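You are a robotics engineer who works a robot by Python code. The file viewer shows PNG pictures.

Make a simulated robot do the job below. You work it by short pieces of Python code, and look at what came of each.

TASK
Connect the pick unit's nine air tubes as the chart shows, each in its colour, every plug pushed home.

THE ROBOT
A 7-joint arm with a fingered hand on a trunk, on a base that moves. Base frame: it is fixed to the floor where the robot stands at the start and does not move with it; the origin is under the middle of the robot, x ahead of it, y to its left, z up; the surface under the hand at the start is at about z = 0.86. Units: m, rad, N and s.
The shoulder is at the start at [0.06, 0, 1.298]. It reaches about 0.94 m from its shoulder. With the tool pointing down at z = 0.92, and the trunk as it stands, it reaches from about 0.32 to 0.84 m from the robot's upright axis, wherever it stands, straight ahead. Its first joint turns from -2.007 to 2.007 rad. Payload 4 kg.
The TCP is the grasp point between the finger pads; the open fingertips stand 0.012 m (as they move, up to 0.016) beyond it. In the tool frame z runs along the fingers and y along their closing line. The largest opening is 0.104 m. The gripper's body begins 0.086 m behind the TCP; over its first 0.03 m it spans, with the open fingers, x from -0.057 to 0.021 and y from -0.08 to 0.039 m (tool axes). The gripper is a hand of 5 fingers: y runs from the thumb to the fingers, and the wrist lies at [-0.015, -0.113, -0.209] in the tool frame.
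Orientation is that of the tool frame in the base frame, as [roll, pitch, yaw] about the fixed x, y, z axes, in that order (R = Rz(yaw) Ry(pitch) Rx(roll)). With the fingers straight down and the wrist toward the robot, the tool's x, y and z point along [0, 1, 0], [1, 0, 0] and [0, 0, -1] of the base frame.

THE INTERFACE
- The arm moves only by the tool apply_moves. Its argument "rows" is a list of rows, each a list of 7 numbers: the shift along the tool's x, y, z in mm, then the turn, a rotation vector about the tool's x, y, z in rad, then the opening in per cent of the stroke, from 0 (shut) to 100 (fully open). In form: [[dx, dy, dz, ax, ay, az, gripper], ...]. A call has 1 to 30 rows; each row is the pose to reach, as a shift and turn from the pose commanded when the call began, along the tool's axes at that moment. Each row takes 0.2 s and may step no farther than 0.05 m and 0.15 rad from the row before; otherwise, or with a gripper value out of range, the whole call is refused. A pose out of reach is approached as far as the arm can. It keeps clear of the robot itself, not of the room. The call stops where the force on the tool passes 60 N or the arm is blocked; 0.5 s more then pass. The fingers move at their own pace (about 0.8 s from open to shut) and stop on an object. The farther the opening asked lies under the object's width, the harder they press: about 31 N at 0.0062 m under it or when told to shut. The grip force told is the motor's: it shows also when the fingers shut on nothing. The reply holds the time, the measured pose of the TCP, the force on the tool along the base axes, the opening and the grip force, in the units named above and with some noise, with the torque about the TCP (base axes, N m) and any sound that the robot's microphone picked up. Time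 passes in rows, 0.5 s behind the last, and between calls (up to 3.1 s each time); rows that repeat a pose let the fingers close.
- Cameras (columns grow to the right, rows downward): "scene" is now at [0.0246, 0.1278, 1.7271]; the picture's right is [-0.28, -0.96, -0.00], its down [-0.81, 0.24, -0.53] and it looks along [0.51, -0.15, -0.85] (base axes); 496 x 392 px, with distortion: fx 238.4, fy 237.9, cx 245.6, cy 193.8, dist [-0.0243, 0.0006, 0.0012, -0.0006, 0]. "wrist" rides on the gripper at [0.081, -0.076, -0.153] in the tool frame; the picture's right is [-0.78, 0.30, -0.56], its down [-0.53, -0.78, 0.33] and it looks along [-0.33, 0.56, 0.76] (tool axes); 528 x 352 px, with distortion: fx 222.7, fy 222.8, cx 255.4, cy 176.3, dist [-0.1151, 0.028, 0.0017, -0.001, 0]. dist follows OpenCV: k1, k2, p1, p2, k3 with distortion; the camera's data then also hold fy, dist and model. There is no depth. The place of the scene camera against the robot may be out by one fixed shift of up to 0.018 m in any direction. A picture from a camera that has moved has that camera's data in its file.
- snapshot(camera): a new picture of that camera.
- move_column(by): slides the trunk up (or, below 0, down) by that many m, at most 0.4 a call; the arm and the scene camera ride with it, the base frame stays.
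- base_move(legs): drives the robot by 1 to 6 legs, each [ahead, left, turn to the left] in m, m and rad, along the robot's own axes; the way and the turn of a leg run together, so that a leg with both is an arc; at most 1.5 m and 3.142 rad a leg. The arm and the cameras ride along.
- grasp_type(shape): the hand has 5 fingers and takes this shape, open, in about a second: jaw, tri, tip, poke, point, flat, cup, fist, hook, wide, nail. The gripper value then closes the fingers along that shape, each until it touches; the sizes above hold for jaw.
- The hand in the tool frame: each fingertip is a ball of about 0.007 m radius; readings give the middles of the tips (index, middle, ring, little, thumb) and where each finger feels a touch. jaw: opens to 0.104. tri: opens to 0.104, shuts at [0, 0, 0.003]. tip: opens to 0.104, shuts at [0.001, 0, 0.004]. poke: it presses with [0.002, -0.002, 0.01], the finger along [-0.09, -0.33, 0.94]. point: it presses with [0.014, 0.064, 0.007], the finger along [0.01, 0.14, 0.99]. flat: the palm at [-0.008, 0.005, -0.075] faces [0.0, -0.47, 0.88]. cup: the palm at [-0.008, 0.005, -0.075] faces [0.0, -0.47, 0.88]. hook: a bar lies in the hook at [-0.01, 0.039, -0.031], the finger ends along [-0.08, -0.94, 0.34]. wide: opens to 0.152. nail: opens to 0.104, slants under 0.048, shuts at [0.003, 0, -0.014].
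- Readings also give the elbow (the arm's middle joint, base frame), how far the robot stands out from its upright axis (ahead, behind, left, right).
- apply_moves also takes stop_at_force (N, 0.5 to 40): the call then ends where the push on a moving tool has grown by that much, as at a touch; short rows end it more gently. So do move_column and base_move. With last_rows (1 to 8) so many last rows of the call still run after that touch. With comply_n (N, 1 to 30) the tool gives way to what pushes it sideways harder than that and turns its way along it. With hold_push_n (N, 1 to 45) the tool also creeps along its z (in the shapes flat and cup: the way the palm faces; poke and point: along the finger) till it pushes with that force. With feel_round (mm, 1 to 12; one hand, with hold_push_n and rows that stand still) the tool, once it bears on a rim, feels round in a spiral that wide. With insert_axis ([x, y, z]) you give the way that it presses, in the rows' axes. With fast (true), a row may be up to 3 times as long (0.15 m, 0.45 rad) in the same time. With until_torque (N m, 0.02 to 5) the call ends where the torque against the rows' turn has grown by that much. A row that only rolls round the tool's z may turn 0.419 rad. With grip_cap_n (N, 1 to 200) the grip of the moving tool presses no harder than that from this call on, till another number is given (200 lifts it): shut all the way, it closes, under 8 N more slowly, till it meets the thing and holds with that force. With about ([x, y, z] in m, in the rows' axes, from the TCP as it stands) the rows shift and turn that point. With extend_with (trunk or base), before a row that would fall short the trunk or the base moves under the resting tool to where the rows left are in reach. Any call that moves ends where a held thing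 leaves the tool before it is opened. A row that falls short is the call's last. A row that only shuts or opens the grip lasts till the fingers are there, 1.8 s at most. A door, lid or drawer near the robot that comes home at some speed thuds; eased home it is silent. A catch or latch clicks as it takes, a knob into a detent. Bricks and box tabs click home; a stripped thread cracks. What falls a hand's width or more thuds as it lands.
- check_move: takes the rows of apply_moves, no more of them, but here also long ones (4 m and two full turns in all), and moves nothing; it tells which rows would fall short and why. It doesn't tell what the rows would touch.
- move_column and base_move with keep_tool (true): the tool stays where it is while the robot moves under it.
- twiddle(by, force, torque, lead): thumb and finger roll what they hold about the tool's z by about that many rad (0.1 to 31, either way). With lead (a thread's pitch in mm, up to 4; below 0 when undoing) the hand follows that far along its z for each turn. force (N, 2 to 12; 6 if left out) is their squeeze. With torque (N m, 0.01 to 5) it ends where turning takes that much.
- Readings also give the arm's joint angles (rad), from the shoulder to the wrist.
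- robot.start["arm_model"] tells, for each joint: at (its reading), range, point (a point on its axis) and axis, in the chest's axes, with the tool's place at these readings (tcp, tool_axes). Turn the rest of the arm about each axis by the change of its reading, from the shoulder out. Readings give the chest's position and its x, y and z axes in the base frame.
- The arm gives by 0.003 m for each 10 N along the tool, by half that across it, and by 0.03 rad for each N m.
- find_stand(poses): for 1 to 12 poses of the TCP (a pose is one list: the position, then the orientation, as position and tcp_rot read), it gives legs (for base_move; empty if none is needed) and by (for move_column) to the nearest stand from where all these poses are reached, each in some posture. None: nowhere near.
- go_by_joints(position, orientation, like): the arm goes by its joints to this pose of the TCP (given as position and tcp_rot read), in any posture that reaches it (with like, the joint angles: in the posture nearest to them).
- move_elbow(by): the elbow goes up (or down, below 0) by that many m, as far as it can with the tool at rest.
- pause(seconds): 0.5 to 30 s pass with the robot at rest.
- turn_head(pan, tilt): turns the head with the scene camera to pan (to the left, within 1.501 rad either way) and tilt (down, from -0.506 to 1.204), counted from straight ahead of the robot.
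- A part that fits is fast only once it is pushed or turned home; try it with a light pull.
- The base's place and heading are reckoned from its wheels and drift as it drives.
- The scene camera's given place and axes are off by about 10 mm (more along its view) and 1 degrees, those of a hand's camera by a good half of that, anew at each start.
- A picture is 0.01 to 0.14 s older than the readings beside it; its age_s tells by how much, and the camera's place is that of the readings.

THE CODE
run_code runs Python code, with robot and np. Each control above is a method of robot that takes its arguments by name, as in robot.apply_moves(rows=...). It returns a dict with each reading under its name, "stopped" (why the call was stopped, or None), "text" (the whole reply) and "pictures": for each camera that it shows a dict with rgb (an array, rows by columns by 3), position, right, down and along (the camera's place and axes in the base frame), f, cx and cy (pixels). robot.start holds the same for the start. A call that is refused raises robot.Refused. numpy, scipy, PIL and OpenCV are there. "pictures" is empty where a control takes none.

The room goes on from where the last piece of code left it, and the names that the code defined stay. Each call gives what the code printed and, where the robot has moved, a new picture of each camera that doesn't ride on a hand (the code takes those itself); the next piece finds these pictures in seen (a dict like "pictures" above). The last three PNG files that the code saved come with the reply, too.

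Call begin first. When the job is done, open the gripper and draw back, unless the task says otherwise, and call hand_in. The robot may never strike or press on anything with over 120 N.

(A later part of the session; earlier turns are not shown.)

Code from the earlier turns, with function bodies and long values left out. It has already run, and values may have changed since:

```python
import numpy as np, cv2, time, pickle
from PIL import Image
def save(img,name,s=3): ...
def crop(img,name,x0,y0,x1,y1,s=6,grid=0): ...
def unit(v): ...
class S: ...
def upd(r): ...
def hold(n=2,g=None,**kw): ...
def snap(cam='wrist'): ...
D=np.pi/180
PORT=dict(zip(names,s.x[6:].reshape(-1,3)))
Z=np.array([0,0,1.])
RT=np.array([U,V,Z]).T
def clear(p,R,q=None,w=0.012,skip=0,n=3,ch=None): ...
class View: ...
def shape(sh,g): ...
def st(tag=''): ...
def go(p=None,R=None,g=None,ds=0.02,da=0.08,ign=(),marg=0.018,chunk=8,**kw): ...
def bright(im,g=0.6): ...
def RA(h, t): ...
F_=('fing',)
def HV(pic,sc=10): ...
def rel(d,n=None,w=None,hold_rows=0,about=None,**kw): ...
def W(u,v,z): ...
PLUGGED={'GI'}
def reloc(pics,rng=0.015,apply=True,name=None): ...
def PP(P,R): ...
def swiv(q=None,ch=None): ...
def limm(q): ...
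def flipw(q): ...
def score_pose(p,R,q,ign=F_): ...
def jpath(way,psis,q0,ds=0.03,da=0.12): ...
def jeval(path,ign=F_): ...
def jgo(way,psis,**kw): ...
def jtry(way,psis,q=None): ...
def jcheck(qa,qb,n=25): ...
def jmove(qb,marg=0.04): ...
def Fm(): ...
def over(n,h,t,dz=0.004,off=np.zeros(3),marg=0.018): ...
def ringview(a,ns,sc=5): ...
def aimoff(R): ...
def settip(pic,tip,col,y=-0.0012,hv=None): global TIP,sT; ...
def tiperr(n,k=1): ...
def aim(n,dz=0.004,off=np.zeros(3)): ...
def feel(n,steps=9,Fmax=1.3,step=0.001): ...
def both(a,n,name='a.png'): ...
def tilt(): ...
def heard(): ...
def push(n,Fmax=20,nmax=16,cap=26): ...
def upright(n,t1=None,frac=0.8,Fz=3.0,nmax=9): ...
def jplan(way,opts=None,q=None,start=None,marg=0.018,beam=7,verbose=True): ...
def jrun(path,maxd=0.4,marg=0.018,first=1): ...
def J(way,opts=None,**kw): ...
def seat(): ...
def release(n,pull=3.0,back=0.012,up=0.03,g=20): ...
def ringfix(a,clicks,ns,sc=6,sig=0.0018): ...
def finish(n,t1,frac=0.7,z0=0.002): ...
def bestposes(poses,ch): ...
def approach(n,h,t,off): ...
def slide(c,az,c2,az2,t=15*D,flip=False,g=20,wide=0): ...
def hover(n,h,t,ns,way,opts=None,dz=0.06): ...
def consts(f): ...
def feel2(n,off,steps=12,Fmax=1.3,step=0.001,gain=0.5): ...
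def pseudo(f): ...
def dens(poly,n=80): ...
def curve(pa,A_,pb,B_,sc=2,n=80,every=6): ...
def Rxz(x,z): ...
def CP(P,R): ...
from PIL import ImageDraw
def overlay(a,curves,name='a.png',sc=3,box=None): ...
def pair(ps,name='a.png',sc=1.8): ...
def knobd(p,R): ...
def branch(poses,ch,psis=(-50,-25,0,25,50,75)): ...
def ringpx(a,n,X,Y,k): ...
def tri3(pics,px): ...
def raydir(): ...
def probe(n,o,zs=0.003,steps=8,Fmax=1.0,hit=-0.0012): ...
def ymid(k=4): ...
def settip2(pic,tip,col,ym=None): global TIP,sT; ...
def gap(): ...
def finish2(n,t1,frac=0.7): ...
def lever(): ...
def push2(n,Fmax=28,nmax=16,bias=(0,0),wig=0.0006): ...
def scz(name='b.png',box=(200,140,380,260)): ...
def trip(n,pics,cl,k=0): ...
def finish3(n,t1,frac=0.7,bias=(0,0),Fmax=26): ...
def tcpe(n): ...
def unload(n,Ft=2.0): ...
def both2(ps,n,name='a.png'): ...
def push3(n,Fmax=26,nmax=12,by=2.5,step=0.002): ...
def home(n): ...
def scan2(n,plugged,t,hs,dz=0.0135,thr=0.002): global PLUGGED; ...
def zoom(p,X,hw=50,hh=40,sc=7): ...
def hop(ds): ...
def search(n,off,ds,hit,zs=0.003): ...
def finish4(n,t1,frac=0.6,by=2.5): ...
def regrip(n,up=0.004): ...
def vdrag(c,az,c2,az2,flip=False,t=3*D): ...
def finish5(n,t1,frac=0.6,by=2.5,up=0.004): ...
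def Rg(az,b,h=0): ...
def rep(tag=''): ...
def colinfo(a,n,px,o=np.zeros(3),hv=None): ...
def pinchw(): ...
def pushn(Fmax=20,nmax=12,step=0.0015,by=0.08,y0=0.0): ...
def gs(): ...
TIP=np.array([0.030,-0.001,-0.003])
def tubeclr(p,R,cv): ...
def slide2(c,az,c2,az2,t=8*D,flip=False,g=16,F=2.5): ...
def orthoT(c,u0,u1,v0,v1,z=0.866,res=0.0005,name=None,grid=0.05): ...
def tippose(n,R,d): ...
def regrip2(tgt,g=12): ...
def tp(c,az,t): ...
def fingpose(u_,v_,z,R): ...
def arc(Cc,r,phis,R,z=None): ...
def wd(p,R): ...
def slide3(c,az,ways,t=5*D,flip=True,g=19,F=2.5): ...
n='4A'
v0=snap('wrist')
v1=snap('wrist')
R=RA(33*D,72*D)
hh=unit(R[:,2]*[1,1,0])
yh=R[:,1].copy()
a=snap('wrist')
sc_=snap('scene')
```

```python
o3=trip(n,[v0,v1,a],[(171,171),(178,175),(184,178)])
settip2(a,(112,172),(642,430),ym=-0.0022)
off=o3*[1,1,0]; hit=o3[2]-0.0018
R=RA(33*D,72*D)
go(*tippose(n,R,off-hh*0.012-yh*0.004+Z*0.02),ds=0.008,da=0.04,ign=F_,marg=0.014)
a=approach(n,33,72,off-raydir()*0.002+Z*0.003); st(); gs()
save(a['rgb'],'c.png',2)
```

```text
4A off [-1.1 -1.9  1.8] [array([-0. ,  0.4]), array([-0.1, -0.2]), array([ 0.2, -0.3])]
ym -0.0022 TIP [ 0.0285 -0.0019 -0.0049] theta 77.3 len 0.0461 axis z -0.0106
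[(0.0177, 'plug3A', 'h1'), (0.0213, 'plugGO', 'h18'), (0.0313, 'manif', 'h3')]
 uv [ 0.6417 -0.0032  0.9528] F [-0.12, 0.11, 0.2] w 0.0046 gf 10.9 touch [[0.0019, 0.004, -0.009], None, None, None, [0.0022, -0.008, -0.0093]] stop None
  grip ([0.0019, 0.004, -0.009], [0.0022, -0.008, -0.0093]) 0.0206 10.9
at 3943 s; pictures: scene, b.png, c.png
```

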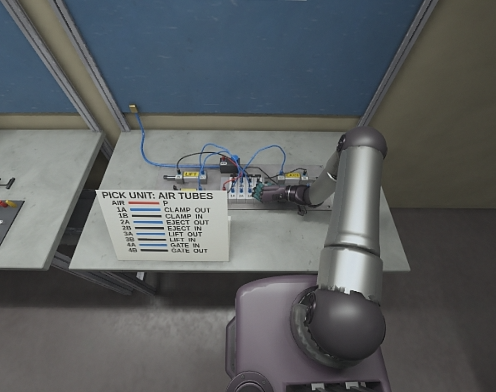

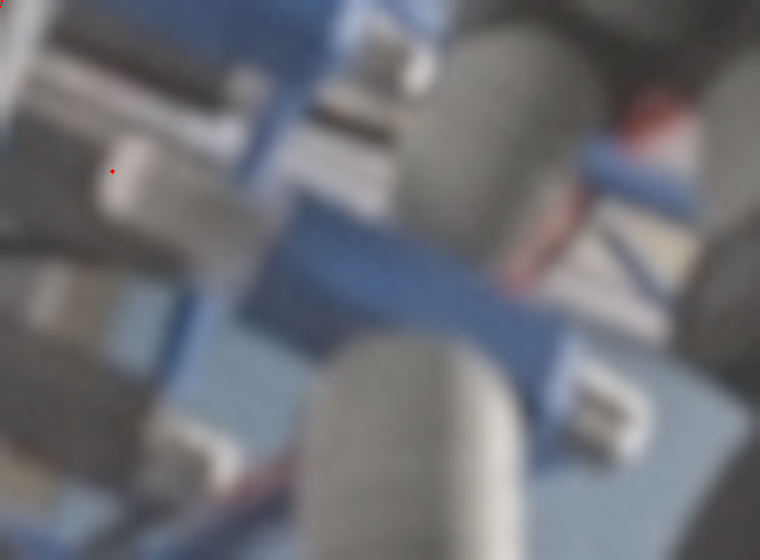

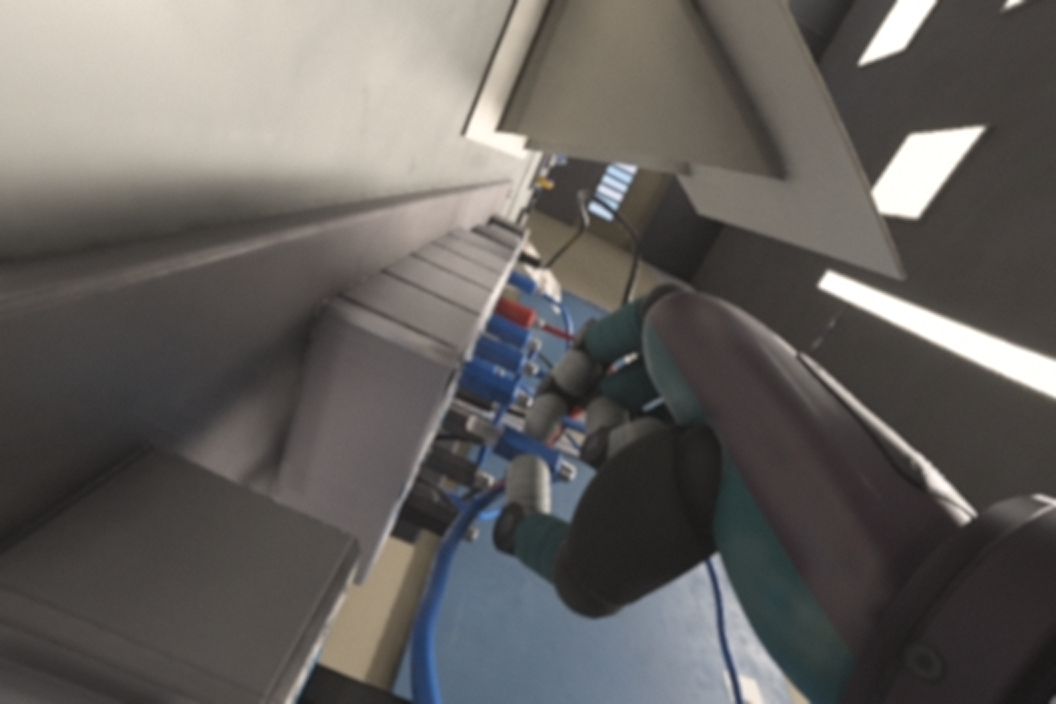

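```python
settip2(a,(107,171),(644,430),ym=-0.0022)
hit=-0.0003
ok,a=probe(n,off+raydir()*(-0.002),zs=0.004,steps=10,hit=hit); print(ok)
both(a,n); gs()
```

```text
ym -0.0022 TIP [ 0.0287 -0.0019 -0.0046] theta 76.9 len 0.0465 axis z -0.0106
aim err [ 0.1 -0.6 -0.2] F0 [-0.31  0.04 -0.46]
  feel cmd 3.0 [0.4 0.2 3.2] F [-0.1 -0.3  0.2] gf 10.5 w 0.0046
  feel cmd 2.0 [ 0.2 -0.1  2.5] F [ 0.1 -0.4 -0.2] gf 10.8 w 0.0046
  feel cmd 1.0 [-1.3  0.5  1. ] F [ 0.1 -0.3 -0.1] gf 11.1 w 0.0045
  feel cmd 0.0 [ 1.3 -0.5  0.9] F [-0.1 -0.3 -0.3] gf 11.0 w 0.0045
  feel cmd -1.0 [ 0.6 -0.9 -0.7] F [0.4 0.  0.6] gf 10.6 w 0.0045
  feel cmd -2.0 [-0.6 -1.  -3.2] F [0.8 0.5 1.5] gf 11.2 w 0.0027
True
  grip ([0.0008, 0.0048, -0.0078], [0.0019, -0.0085, -0.0086]) 0.0211 11.2
at 3952 s; pictures: scene, a.png
```

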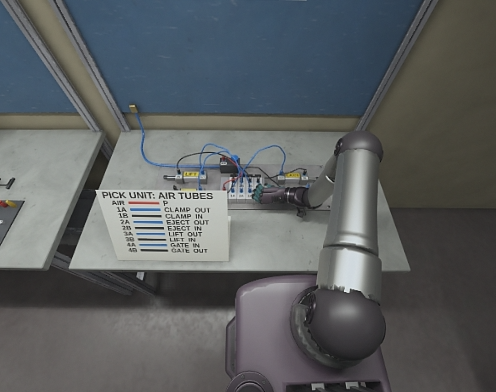

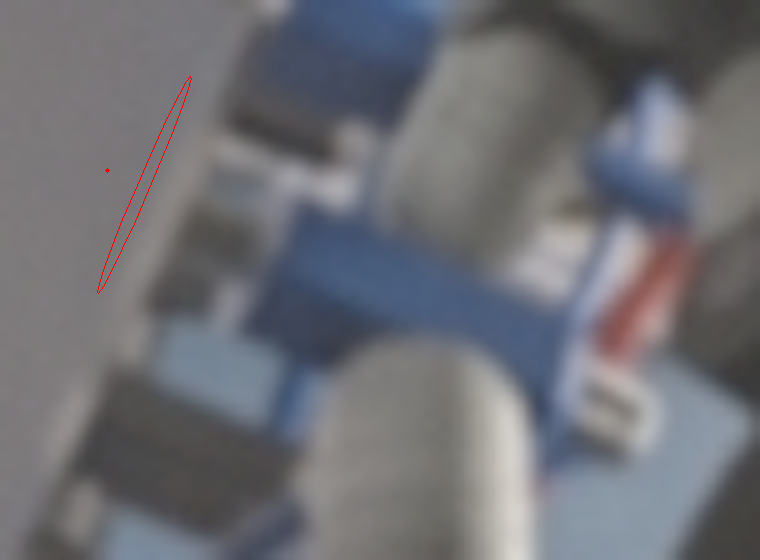

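```python
hold(3,0,grip_cap_n=30); rep('30'); pushn(5,5,0.001,0); gs(); print(pinchw(), o3@hh, o3@yh)
a=snap('wrist'); both(a,n); save(a['rgb'],'c.png',2)
```

```text
30 h 10.3 y -0.0 z 22.5 | Fh -0.3 Fy -0.6 Fz -0.3 [0.0029, 0.0076, -0.0122] [0.0013, -0.0133, -0.0142] 13.7 []
dn h 10.6 y 0.0 z 22.4 | Fh -0.6 Fy -0.5 Fz 1.3 [0.0029, 0.0076, -0.0122] [0.0013, -0.0133, -0.0142] 13.2 []
dn h 11.0 y 0.2 z 22.1 | Fh -0.3 Fy -0.2 Fz 4.5 [0.004, 0.0074, -0.0126] [0.0019, -0.0116, -0.0139] 29.7 []
dn h 8.9 y -0.1 z 22.3 | Fh -0.2 Fy -0.8 Fz 6.1 [0.004, 0.0074, -0.0126] [0.0019, -0.0116, -0.0139] 30.2 []
  grip ([0.0007, 0.0044, -0.0081], [0.0012, -0.0071, -0.0078]) 0.0192 30.2
[ 3.  -0.4 22.1] -0.0019352501393061353 -0.000978155914605249
at 3955 s; pictures: scene, a.png, c.png
```

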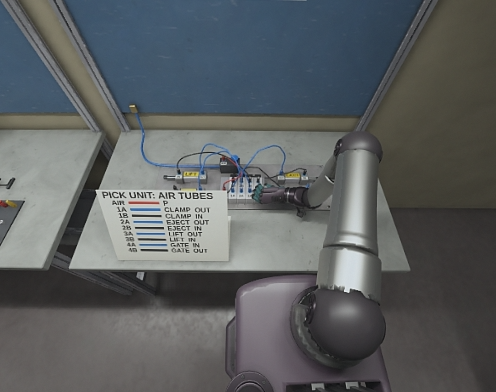

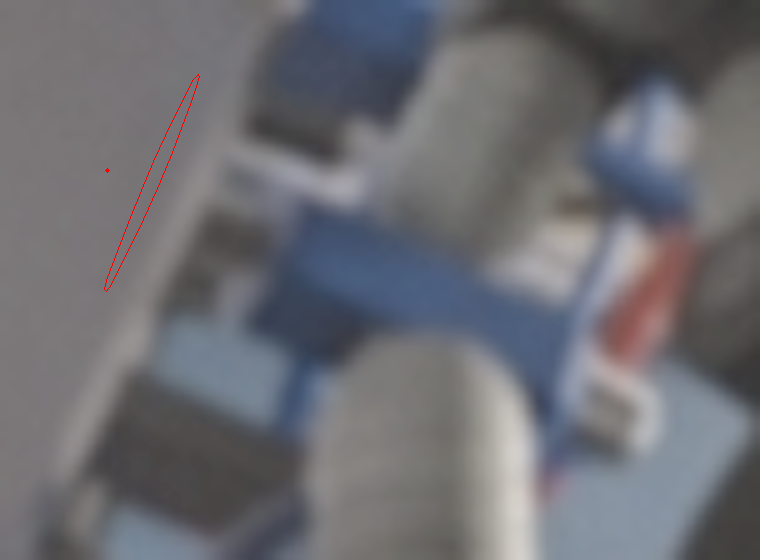

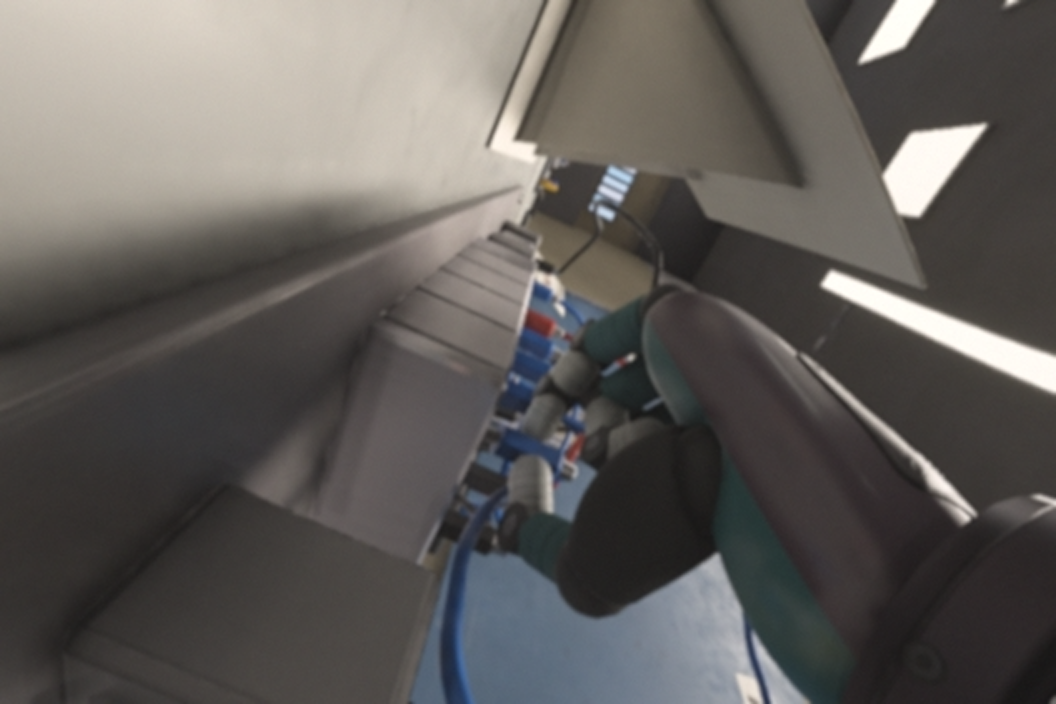

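```python
colinfo(a,n,(655,430),o3)
for k in range(2):
    rel(-hh*0.001+yh*0.0002,1,hold_rows=2); rep('up')
print(pinchw()); gs(); a=snap('wrist'); both(a,n)
```

```text
height 41.6  lateral(left of ray) -2.3 ray az 56
up h 8.5 y -0.1 z 22.2 | Fh 1.5 Fy -0.2 Fz 5.8 [0.004, 0.0074, -0.0126] [0.0019, -0.0116, -0.0139] 30.1 []
up h 8.7 y 1.0 z 22.1 | Fh 1.6 Fy -0.6 Fz 5.0 [0.004, 0.0074, -0.0126] [0.0019, -0.0116, -0.0139] 29.7 []
[ 2.1 -0.2 20.9]
  grip ([0.0009, 0.0039, -0.0085], [0.0032, -0.0084, -0.008]) 0.0192 29.7
at 3957 s; pictures: scene, a.png
```

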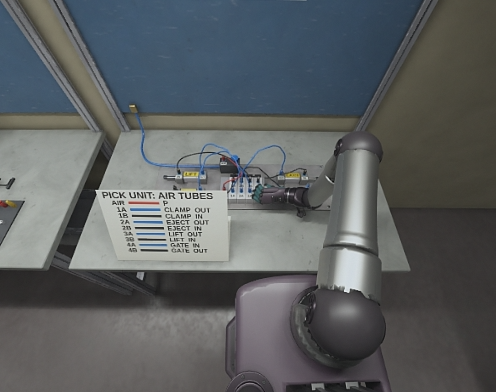

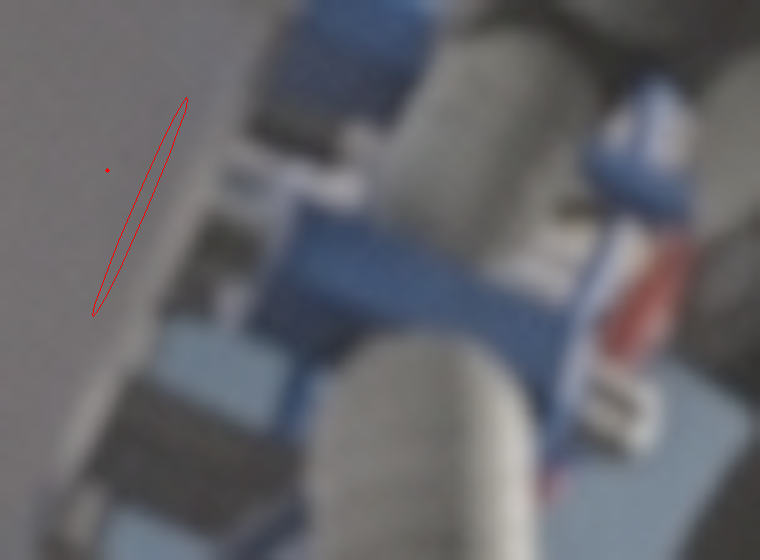

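```python
sn=pushn(21,14,by=0.12); print(sn); gs(); print(pinchw())
a=snap('wrist'); both(a,n); save(a['rgb'],'c.png',2)
```

```text
dn h 8.9 y -0.1 z 20.8 | Fh 1.8 Fy -0.7 Fz 5.9 [0.004, 0.0074, -0.0126] [0.0019, -0.0116, -0.0139] 29.7 []
dn h 9.0 y -0.0 z 20.7 | Fh -0.3 Fy -0.6 Fz 7.1 [0.004, 0.0074, -0.0126] [0.0019, -0.0116, -0.0139] 29.9 []
dn h 10.0 y 0.5 z 19.9 | Fh -0.6 Fy 1.0 Fz 11.1 [0.0028, 0.0079, -0.0119] [0.0012, -0.0114, -0.0144] 30.2 []
dn h 8.7 y -0.4 z 19.3 | Fh -1.0 Fy 2.1 Fz 14.0 [0.0024, 0.0089, -0.012] [0.0012, -0.0114, -0.0144] 29.6 []
dn h 8.6 y -0.2 z 19.0 | Fh -1.1 Fy 0.1 Fz 15.2 [0.0024, 0.0089, -0.012] [0.0012, -0.0114, -0.0144] 29.4 []
dn h 8.1 y -0.2 z 17.1 | Fh -1.4 Fy 1.3 Fz 18.2 [0.0024, 0.0089, -0.012] [0.0004, -0.0122, -0.0152] 30.3 []
dn h 7.3 y -0.8 z 15.9 | Fh 0.1 Fy 2.1 Fz 18.2 [0.0024, 0.0089, -0.012] [-0.0014, -0.0118, -0.0146] 30.1 []
dn h 7.2 y 0.0 z 13.7 | Fh 0.0 Fy 2.0 Fz 17.6 [0.0024, 0.0089, -0.012] [-0.0014, -0.0118, -0.0146] 30.0 []
dn h 7.2 y 1.3 z 11.7 | Fh -1.3 Fy 1.1 Fz 15.6 [0.0024, 0.0089, -0.012] [-0.0014, -0.0118, -0.0146] 30.7 []
dn h 6.5 y 0.4 z 11.5 | Fh -1.2 Fy 1.2 Fz 13.4 [0.0024, 0.0089, -0.012] [-0.0014, -0.0118, -0.0146] 29.5 ['heard: snap']
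True
  grip ([0.0013, 0.0036, -0.0091], [-0.0011, -0.0077, -0.0091]) 0.0212 29.5
[-0.3 -0.7 12.4]
at 3964 s; pictures: scene, a.png, c.png
```

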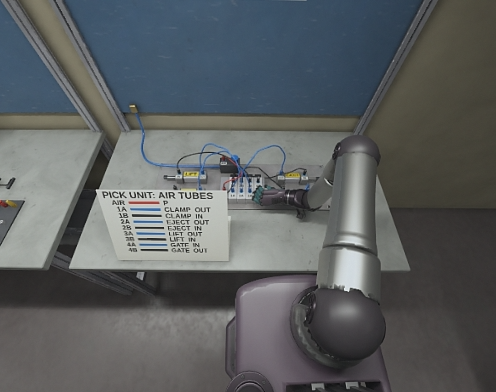

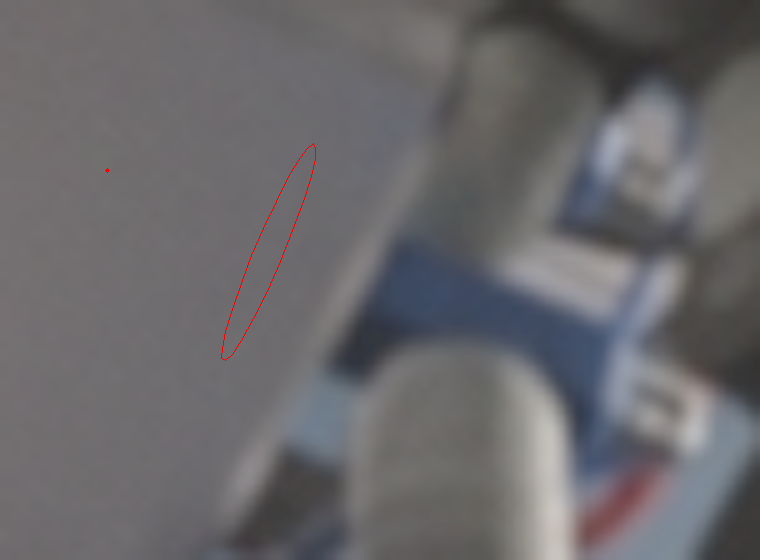

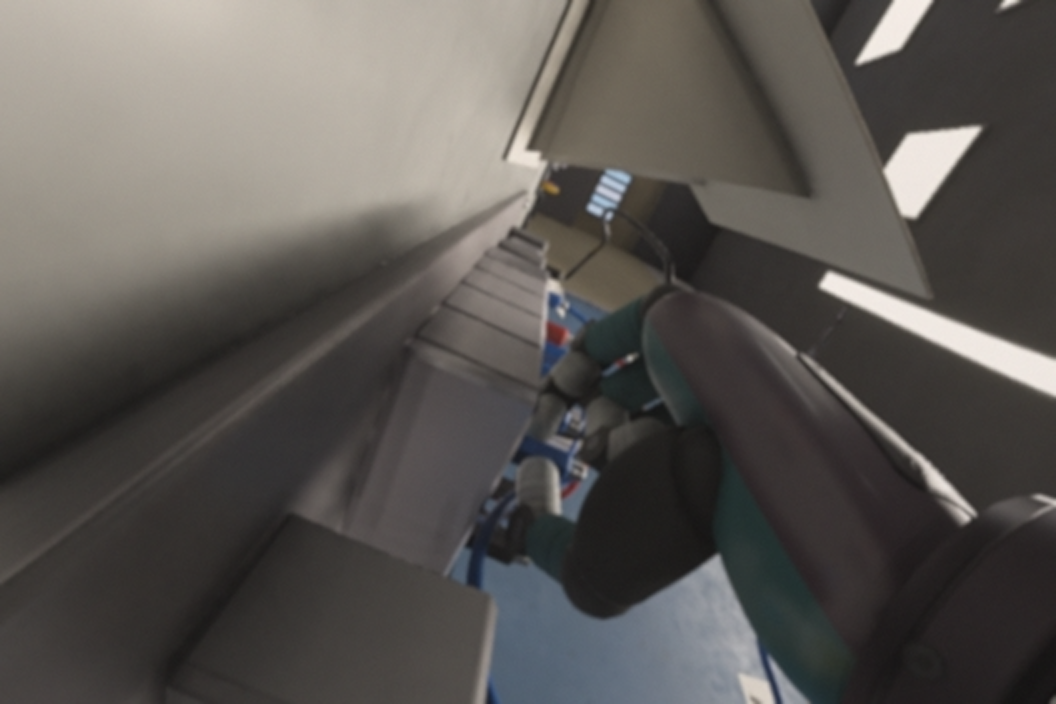

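```python
colinfo(a,n,(700,432),o3)
ok=release(n,back=0.03,up=0.025,g=15); print(ok)
Ud=RT@np.array([1.,0,0])
rel(-Ud*0.03+Z*0.015,5); st(); rel(-Ud*0.03+Z*0.02,5); hold(2); st()
a=snap('wrist'); save(a['rgb'],'c.png',2); sc_=snap('scene'); crop(sc_['rgb'],'b.png',200,130,360,240,7)
```

```text
height 34.9  lateral(left of ray) 0.2 ray az 57
pull [ 0.79  0.58 -5.4 ] steps 3 tip [ -4.4  -5.  -13.4]
released uv [ 0.6155 -0.0195  0.9517] F [-0.3, 0.1, 0.8] w 0.0162 gf 0.0 touch None stop None
True
 uv [ 0.5865 -0.0188  0.9677] F [0.2, 0.0, 0.1] w 0.0162 gf 0.0 touch None stop None
 uv [ 0.5554 -0.0195  0.9877] F [-0.04, 0.16, -0.16] w 0.0162 gf 0.1 touch None stop None
at 3976 s; pictures: scene, c.png, b.png
```

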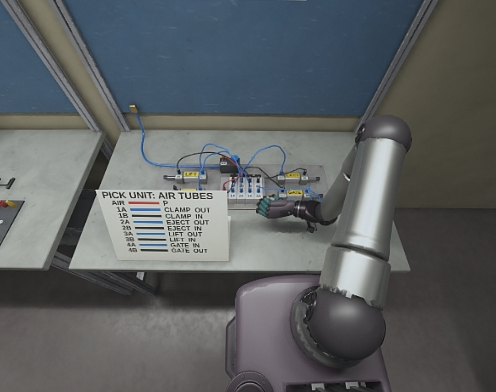

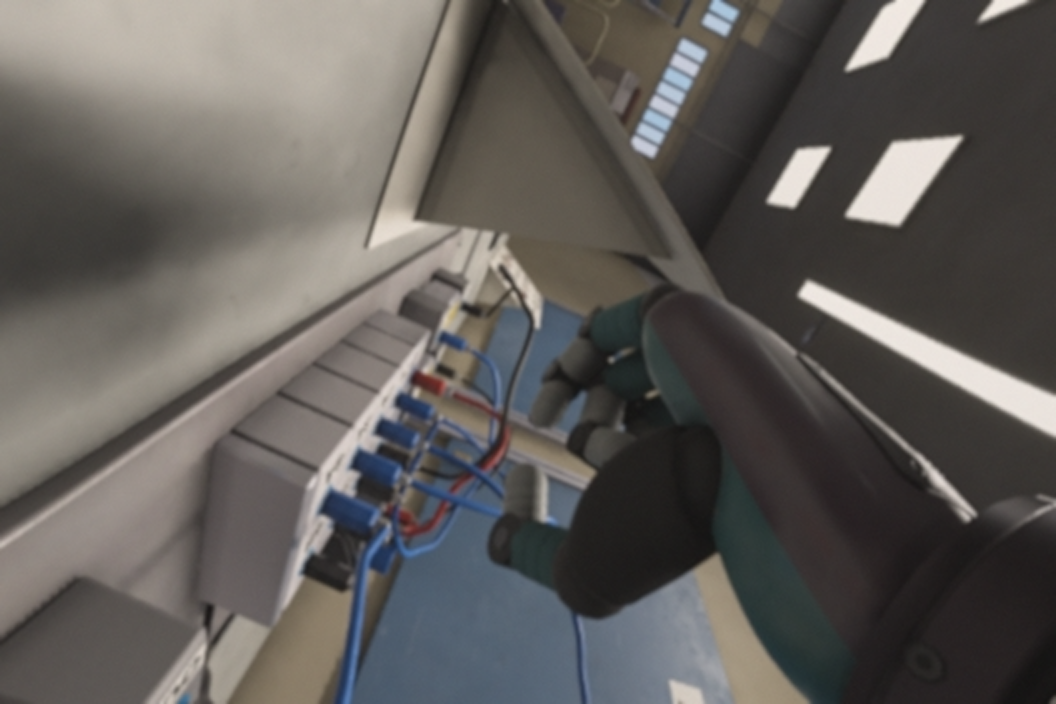

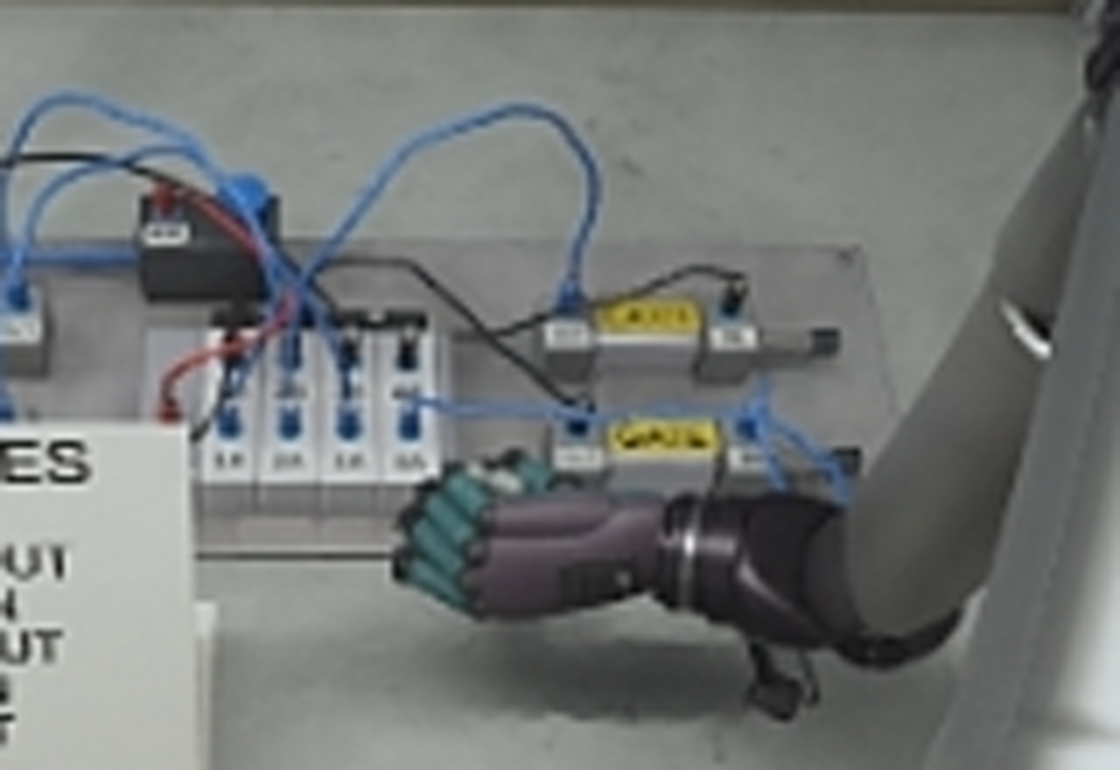

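```python
J([PP(W(0.54,-0.04,1.08),RA(33*D,62*D)),PP(W(0.58,-0.08,1.2),RA(25*D,40*D))],[(0,10),(0,10)])
hold(3); i0=snap('wrist')
J([PP(W(0.69,-0.12,1.2),RA(5*D,25*D))],[(0,10)]); hold(3); i1=snap('wrist')
J([PP(W(0.70,0.05,1.22),RA(10*D,32*D))],[(0,-10)]); hold(3); i2=snap('wrist')
save(i0['rgb'],'a.png',2.5); save(i1['rgb'],'b.png',2.5); save(i2['rgb'],'c.png',2.5)
```

```text
plan psi [ 3. 10.  0.] clr (0.1096, 'self', '', 0) lim 0.68 q1 [ 0.31  0.58  0.    1.85 -2.04 -1.09 -0.13]
plan psi [0. 0.] clr (0.1721, 'self', '', 3) lim 0.64 q1 [ 0.27  0.76  0.    1.43 -2.22 -1.02  0.55]
plan psi [0. 0.] clr (0.1752, 'self', '', 0) lim 0.68 q1 [-0.05  0.7   0.    1.5  -2.05 -0.81  0.53]
at 3989 s; pictures: scene, a.png, b.png, c.png
```

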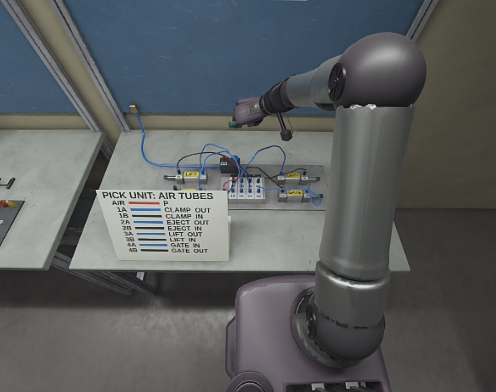

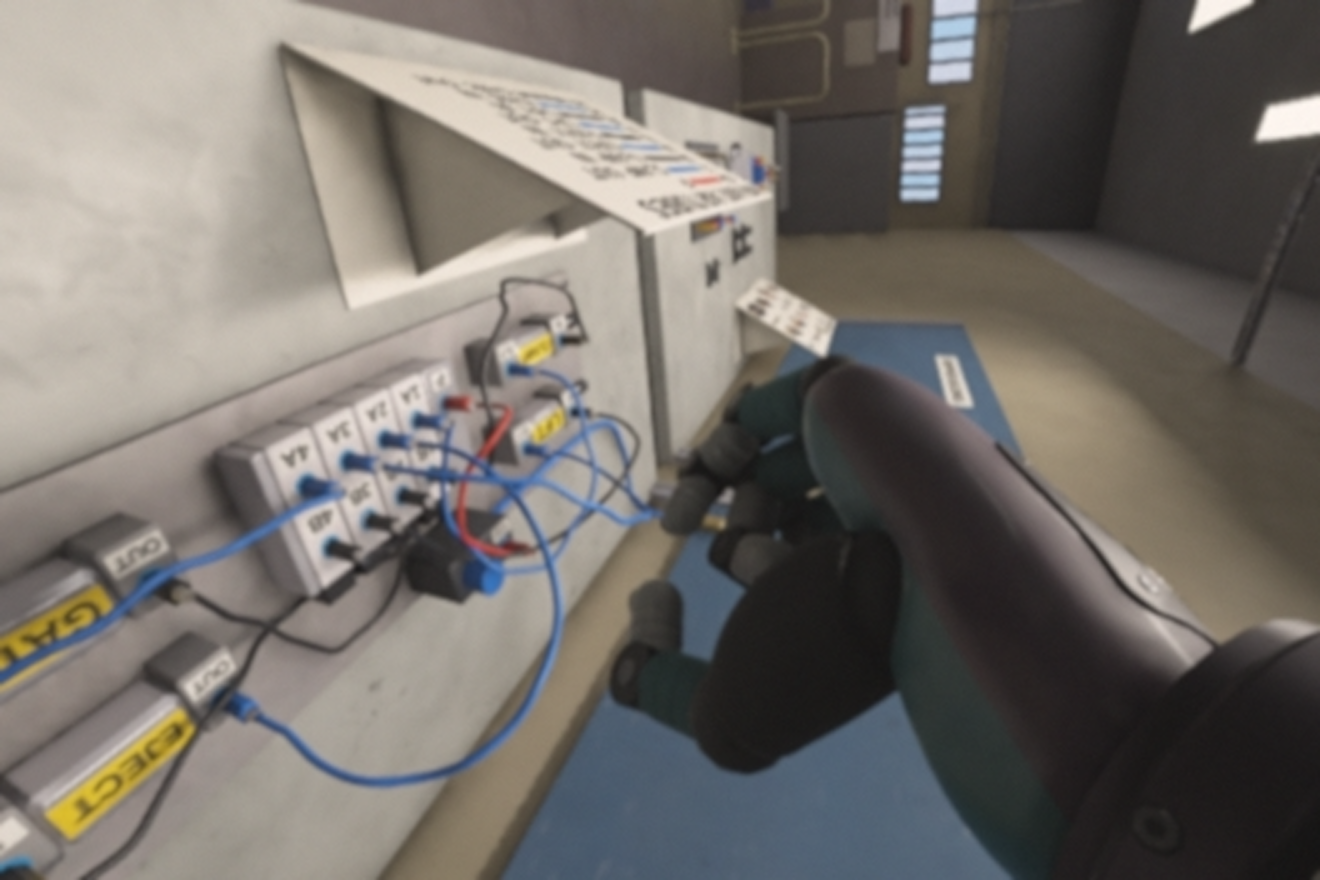

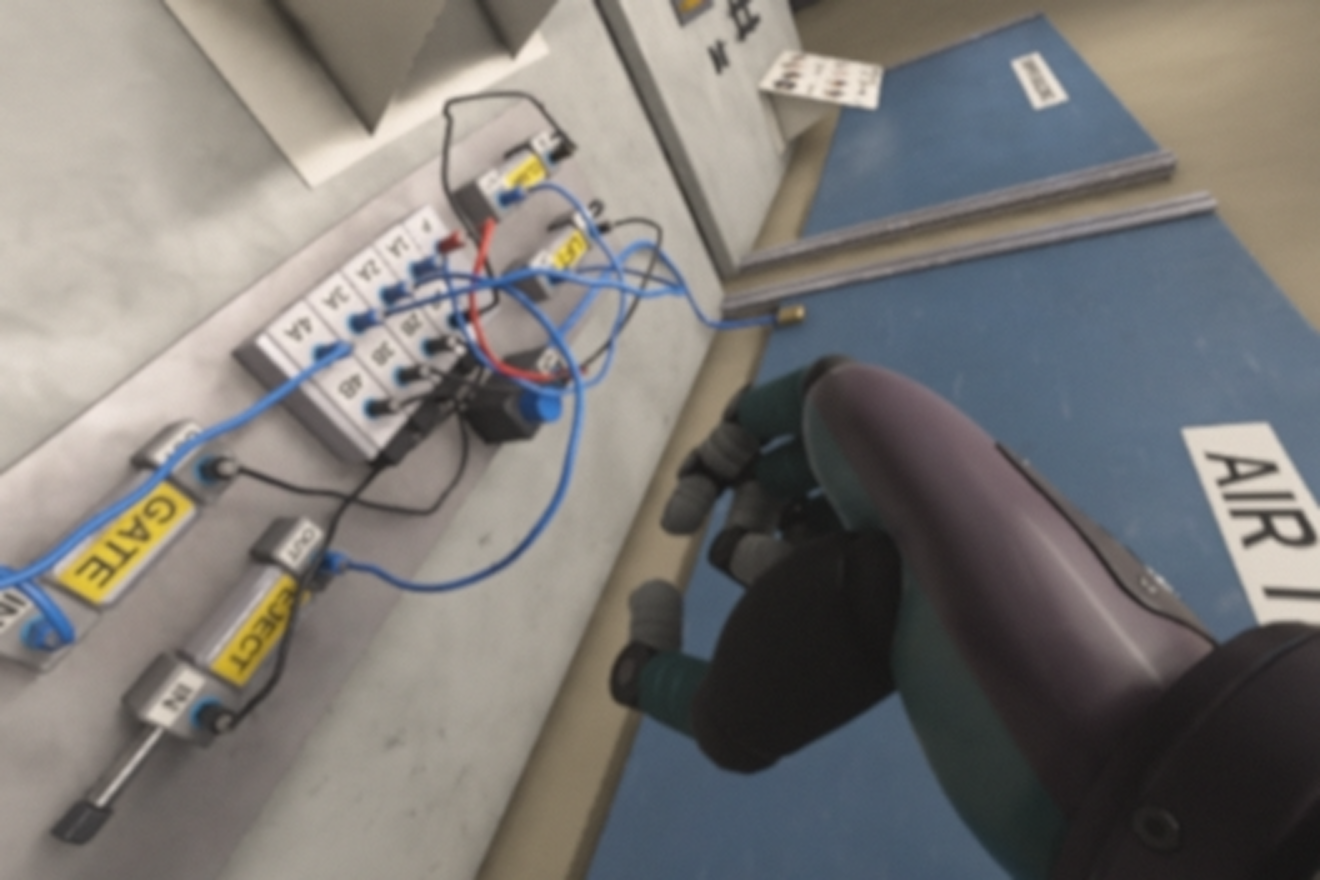

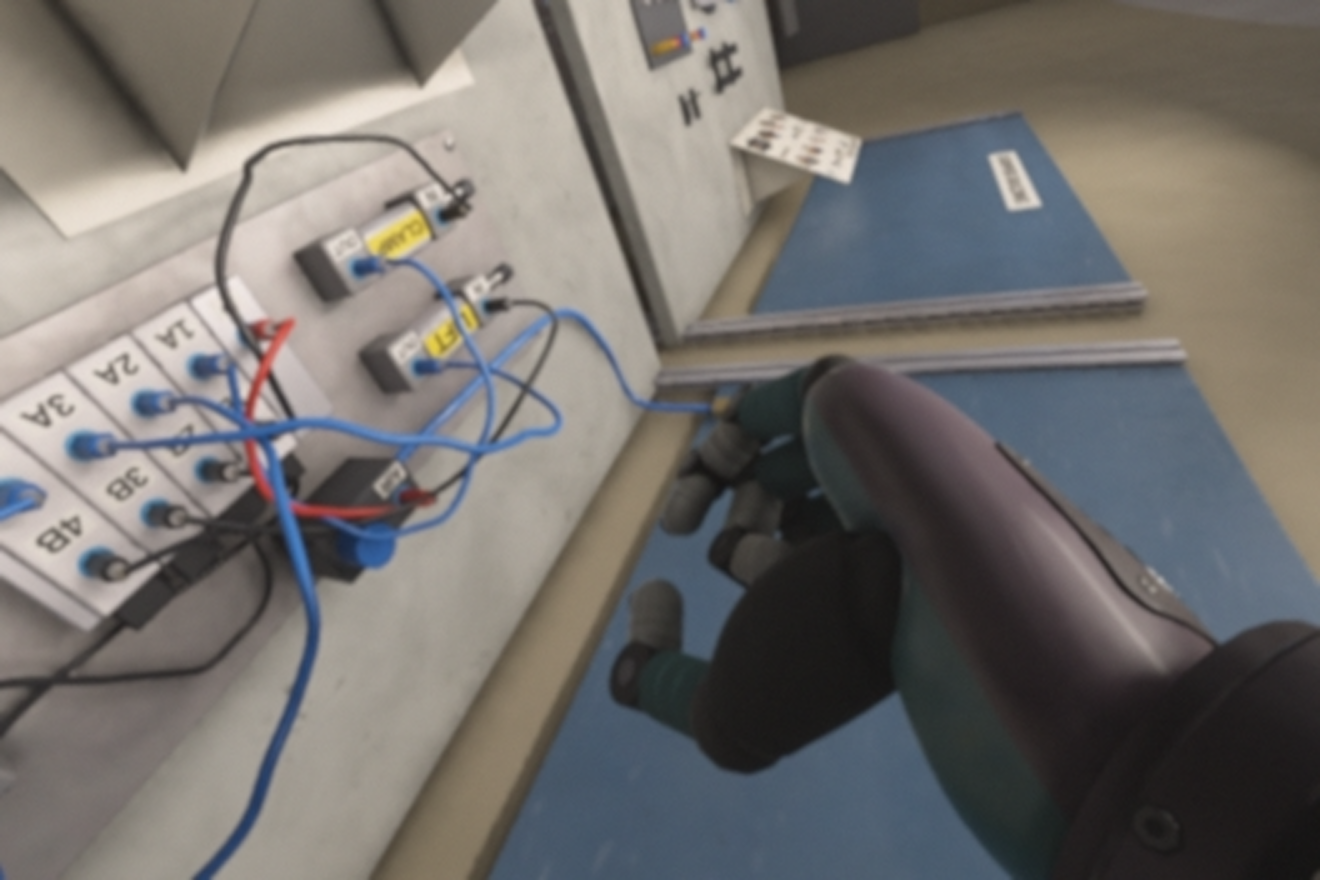

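```python
J([PP(W(0.66,-0.10,1.22),RA(15*D,36*D)),PP(W(0.64,-0.27,1.15),RA(28*D,52*D))],[(0,10),(0,10)]); hold(3); j0=snap('wrist')
J([PP(W(0.66,-0.26,1.09),RA(25*D,56*D))],[(0,10)]); hold(3); j1=snap('wrist')
J([PP(W(0.64,-0.2,1.18),RA(25*D,46*D)),PP(W(0.68,0.0,1.2),RA(22*D,44*D)),PP(W(0.72,0.12,1.19),RA(18*D,44*D))],[(0,10),(0,-10),(0,-10)]); hold(3); j2=snap('wrist')
def tile(p,n):
    v=View(p,PORT[n]+Z*0.018,24,20,6)
    v.ring(PORT[n]+Z*0.0015,0.009); v.dot(PORT[n]+Z*0.0365,r=2)
    im=Image.fromarray(bright(v.im,0.75)); ImageDraw.Draw(im).text((4,4),n,fill=(255,255,0)); return np.array(im)
rows=[[(j1,'GI'),(j1,'GO'),(j1,'EI'),(j1,'EO'),(j1,'4A'),(j1,'4B')],
      [(a,'3A'),(v1,'3B'),(a,'2A'),(v1,'2B'),(a,'1A'),(j2,'1B')],
      [(a,'P'),(j2,'AIR'),(j2,'CO'),(j2,'CI'),(j2,'LO'),(j2,'LI')]]
Image.fromarray(np.vstack([np.hstack([tile(*x) for x in r]) for r in rows])).save('a.png')
pair([j1,j2],'b.png')
sc_=snap('scene'); crop(sc_['rgb'],'c.png',85,130,340,275,5)
```

```text
plan psi [ 1.  0. 10.] clr (0.1371, 'self', '', 10) lim 0.56 q1 [ 0.78  1.02  0.21  1.32 -2.3  -1.34 -0.29]
plan psi [10. 10.] clr (0.1164, 'self', '', 1) lim 0.62 q1 [ 0.75  1.15  0.19  1.3  -2.19 -1.26 -0.43]
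plan psi [11.  0.  0.  0.] clr (0.1301, 'self', '', 0) lim 0.69 q1 [-0.15  0.82 -0.    1.47 -1.76 -0.76  0.11]
at 4008 s; pictures: scene, a.png, b.png, c.png
```

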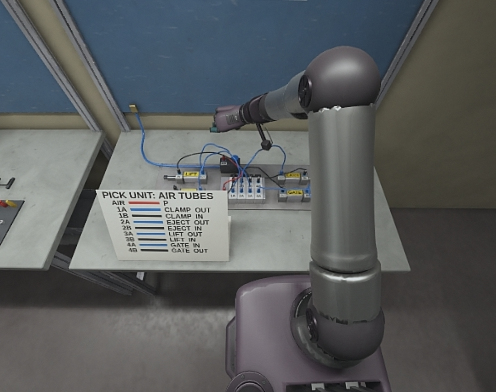

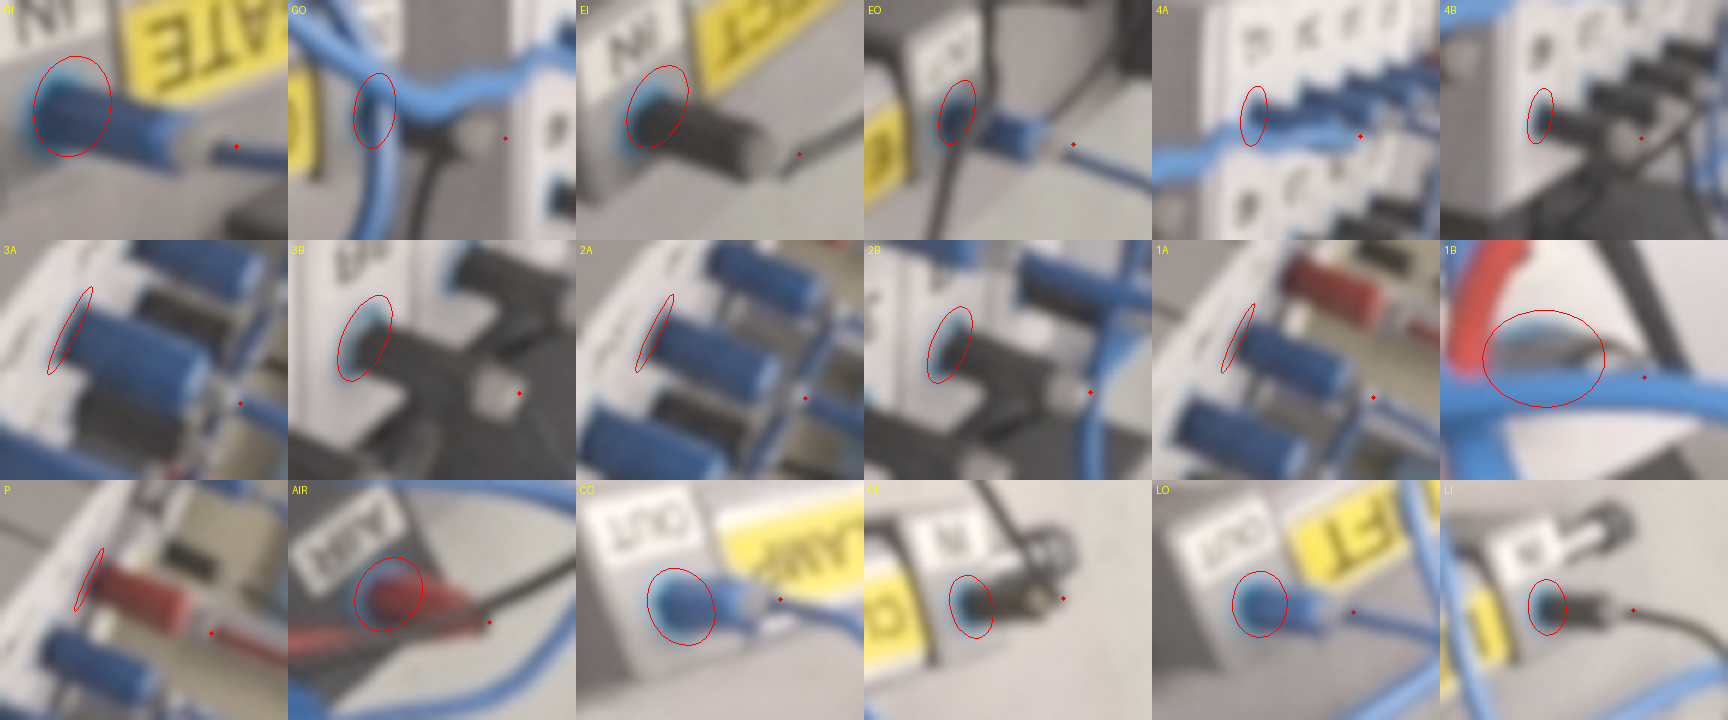

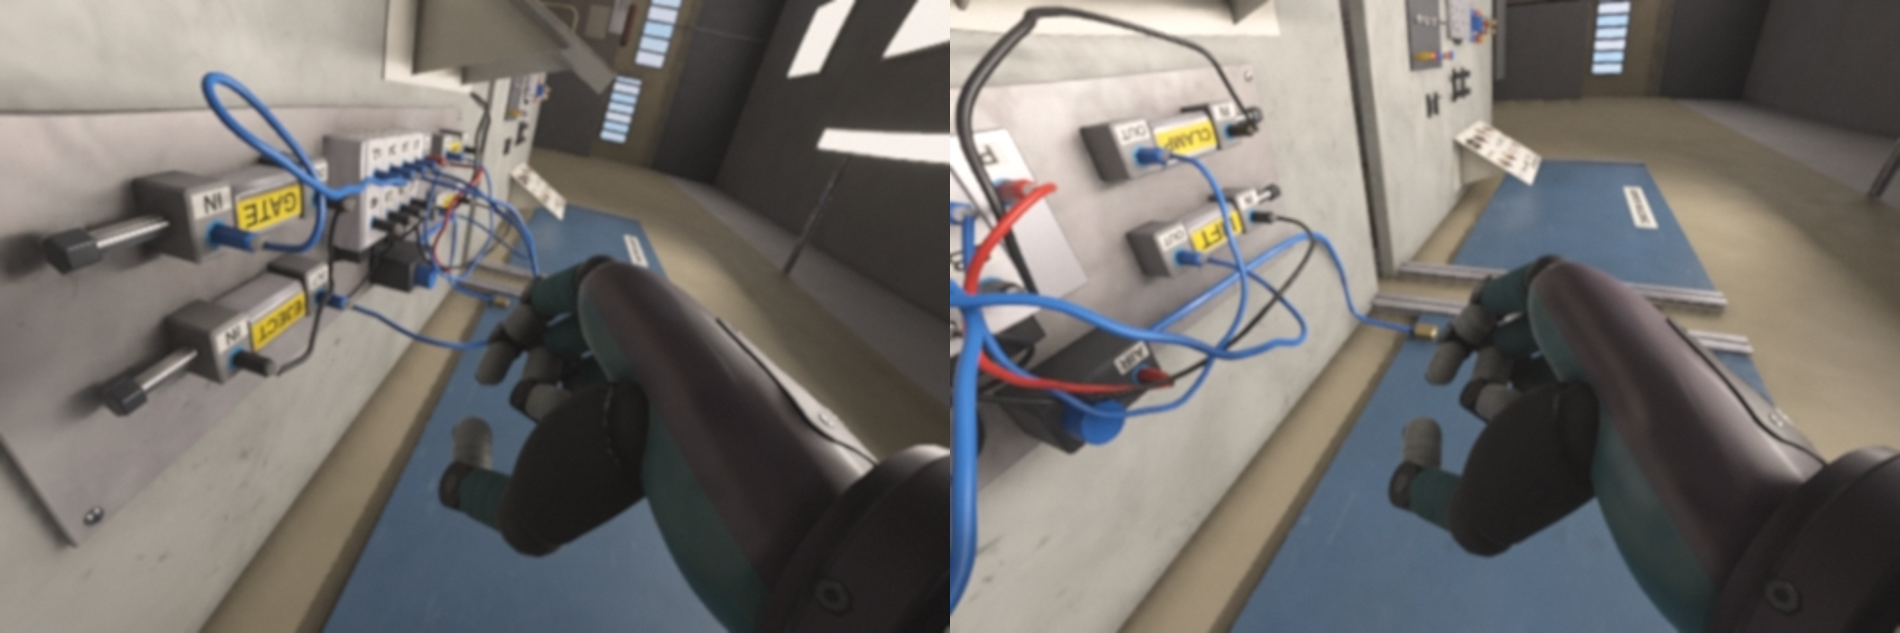

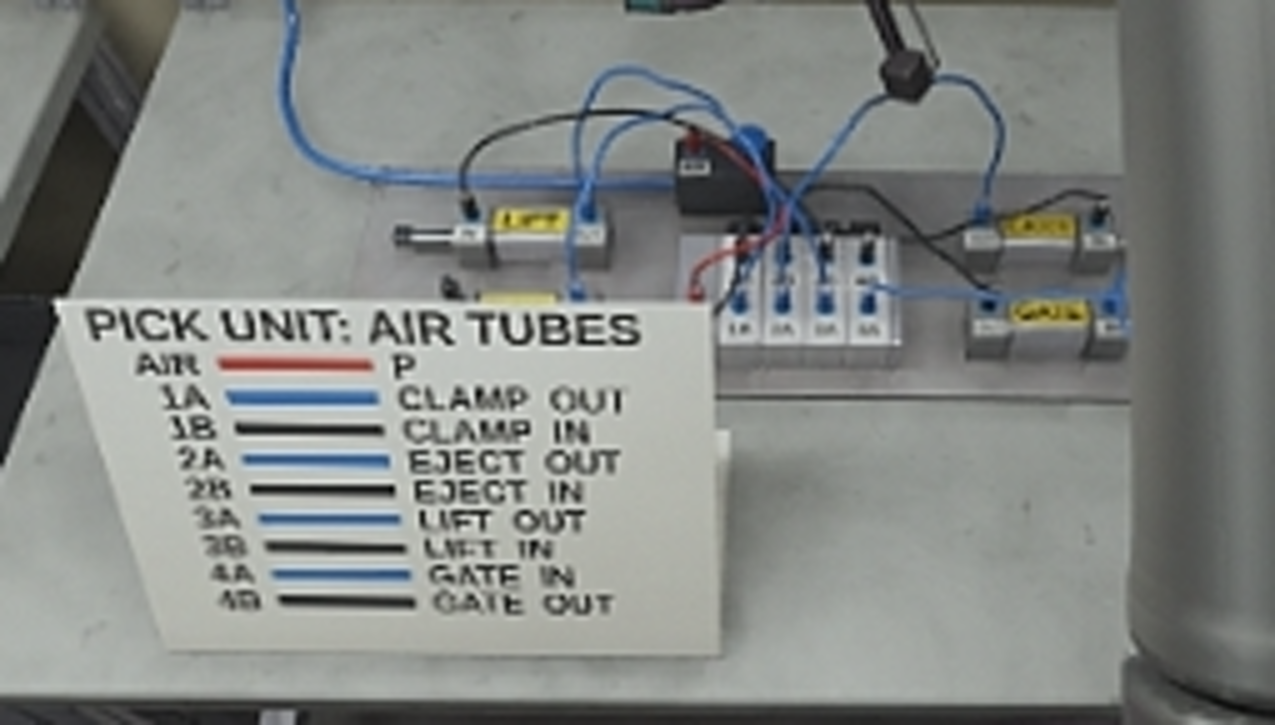

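```python
J([PP(W(0.70,0.02,1.2),RA(20*D,48*D))],[(0,)]); hold(3); k0=snap('wrist')
J([PP(W(0.62,0.02,1.17),RA(33*D,52*D))],[(0,)]); hold(3); k1=snap('wrist')
Image.fromarray(np.hstack([tile(p,'1B') for p in (k0,k1,v0,v1)])).save('a.png')
J([PP(W(0.58,-0.1,1.22),RA(28*D,44*D)),PP(W(0.50,-0.36,1.24),RA(15*D,30*D))],[(0,10),(0,10,20)])
shape('jaw',100); hold(4,100,grip_cap_n=200); st(); print(clear(S.p,S.R,S.q,n=3), len(PLUGGED))
upd(robot.pause(seconds=3)); print(heard())
sc_=snap('scene'); save(sc_['rgb'],'b.png',2.5)
```

```text
plan psi [1. 0.] clr (0.1681, 'self', '', 0) lim 1.06 q1 [ 0.07  0.76  0.    1.6  -1.76 -0.92 -0.11]
plan psi [-1.  0.] clr (0.102, 'chart', 'h6', 2) lim 0.87 q1 [ 0.12  0.75  0.    1.78 -1.78 -1.08 -0.44]
plan psi [1. 0. 0.] clr (0.121, 'chart', 'h6', 0) lim 0.39 q1 [ 0.89  0.65  0.    1.53 -2.47 -1.48  0.02]
 uv [ 0.5092 -0.3579  1.2284] F [-0.03, 0.06, -0.05] w 0.0983 gf 0.1 touch None stop None
[(0.3242, 'plugGI', 'h0'), (0.3365, 'rodG', 'h0'), (0.339, 'gate', 'h0')] 18
[]
at 4026 s; pictures: scene, a.png, b.png
```

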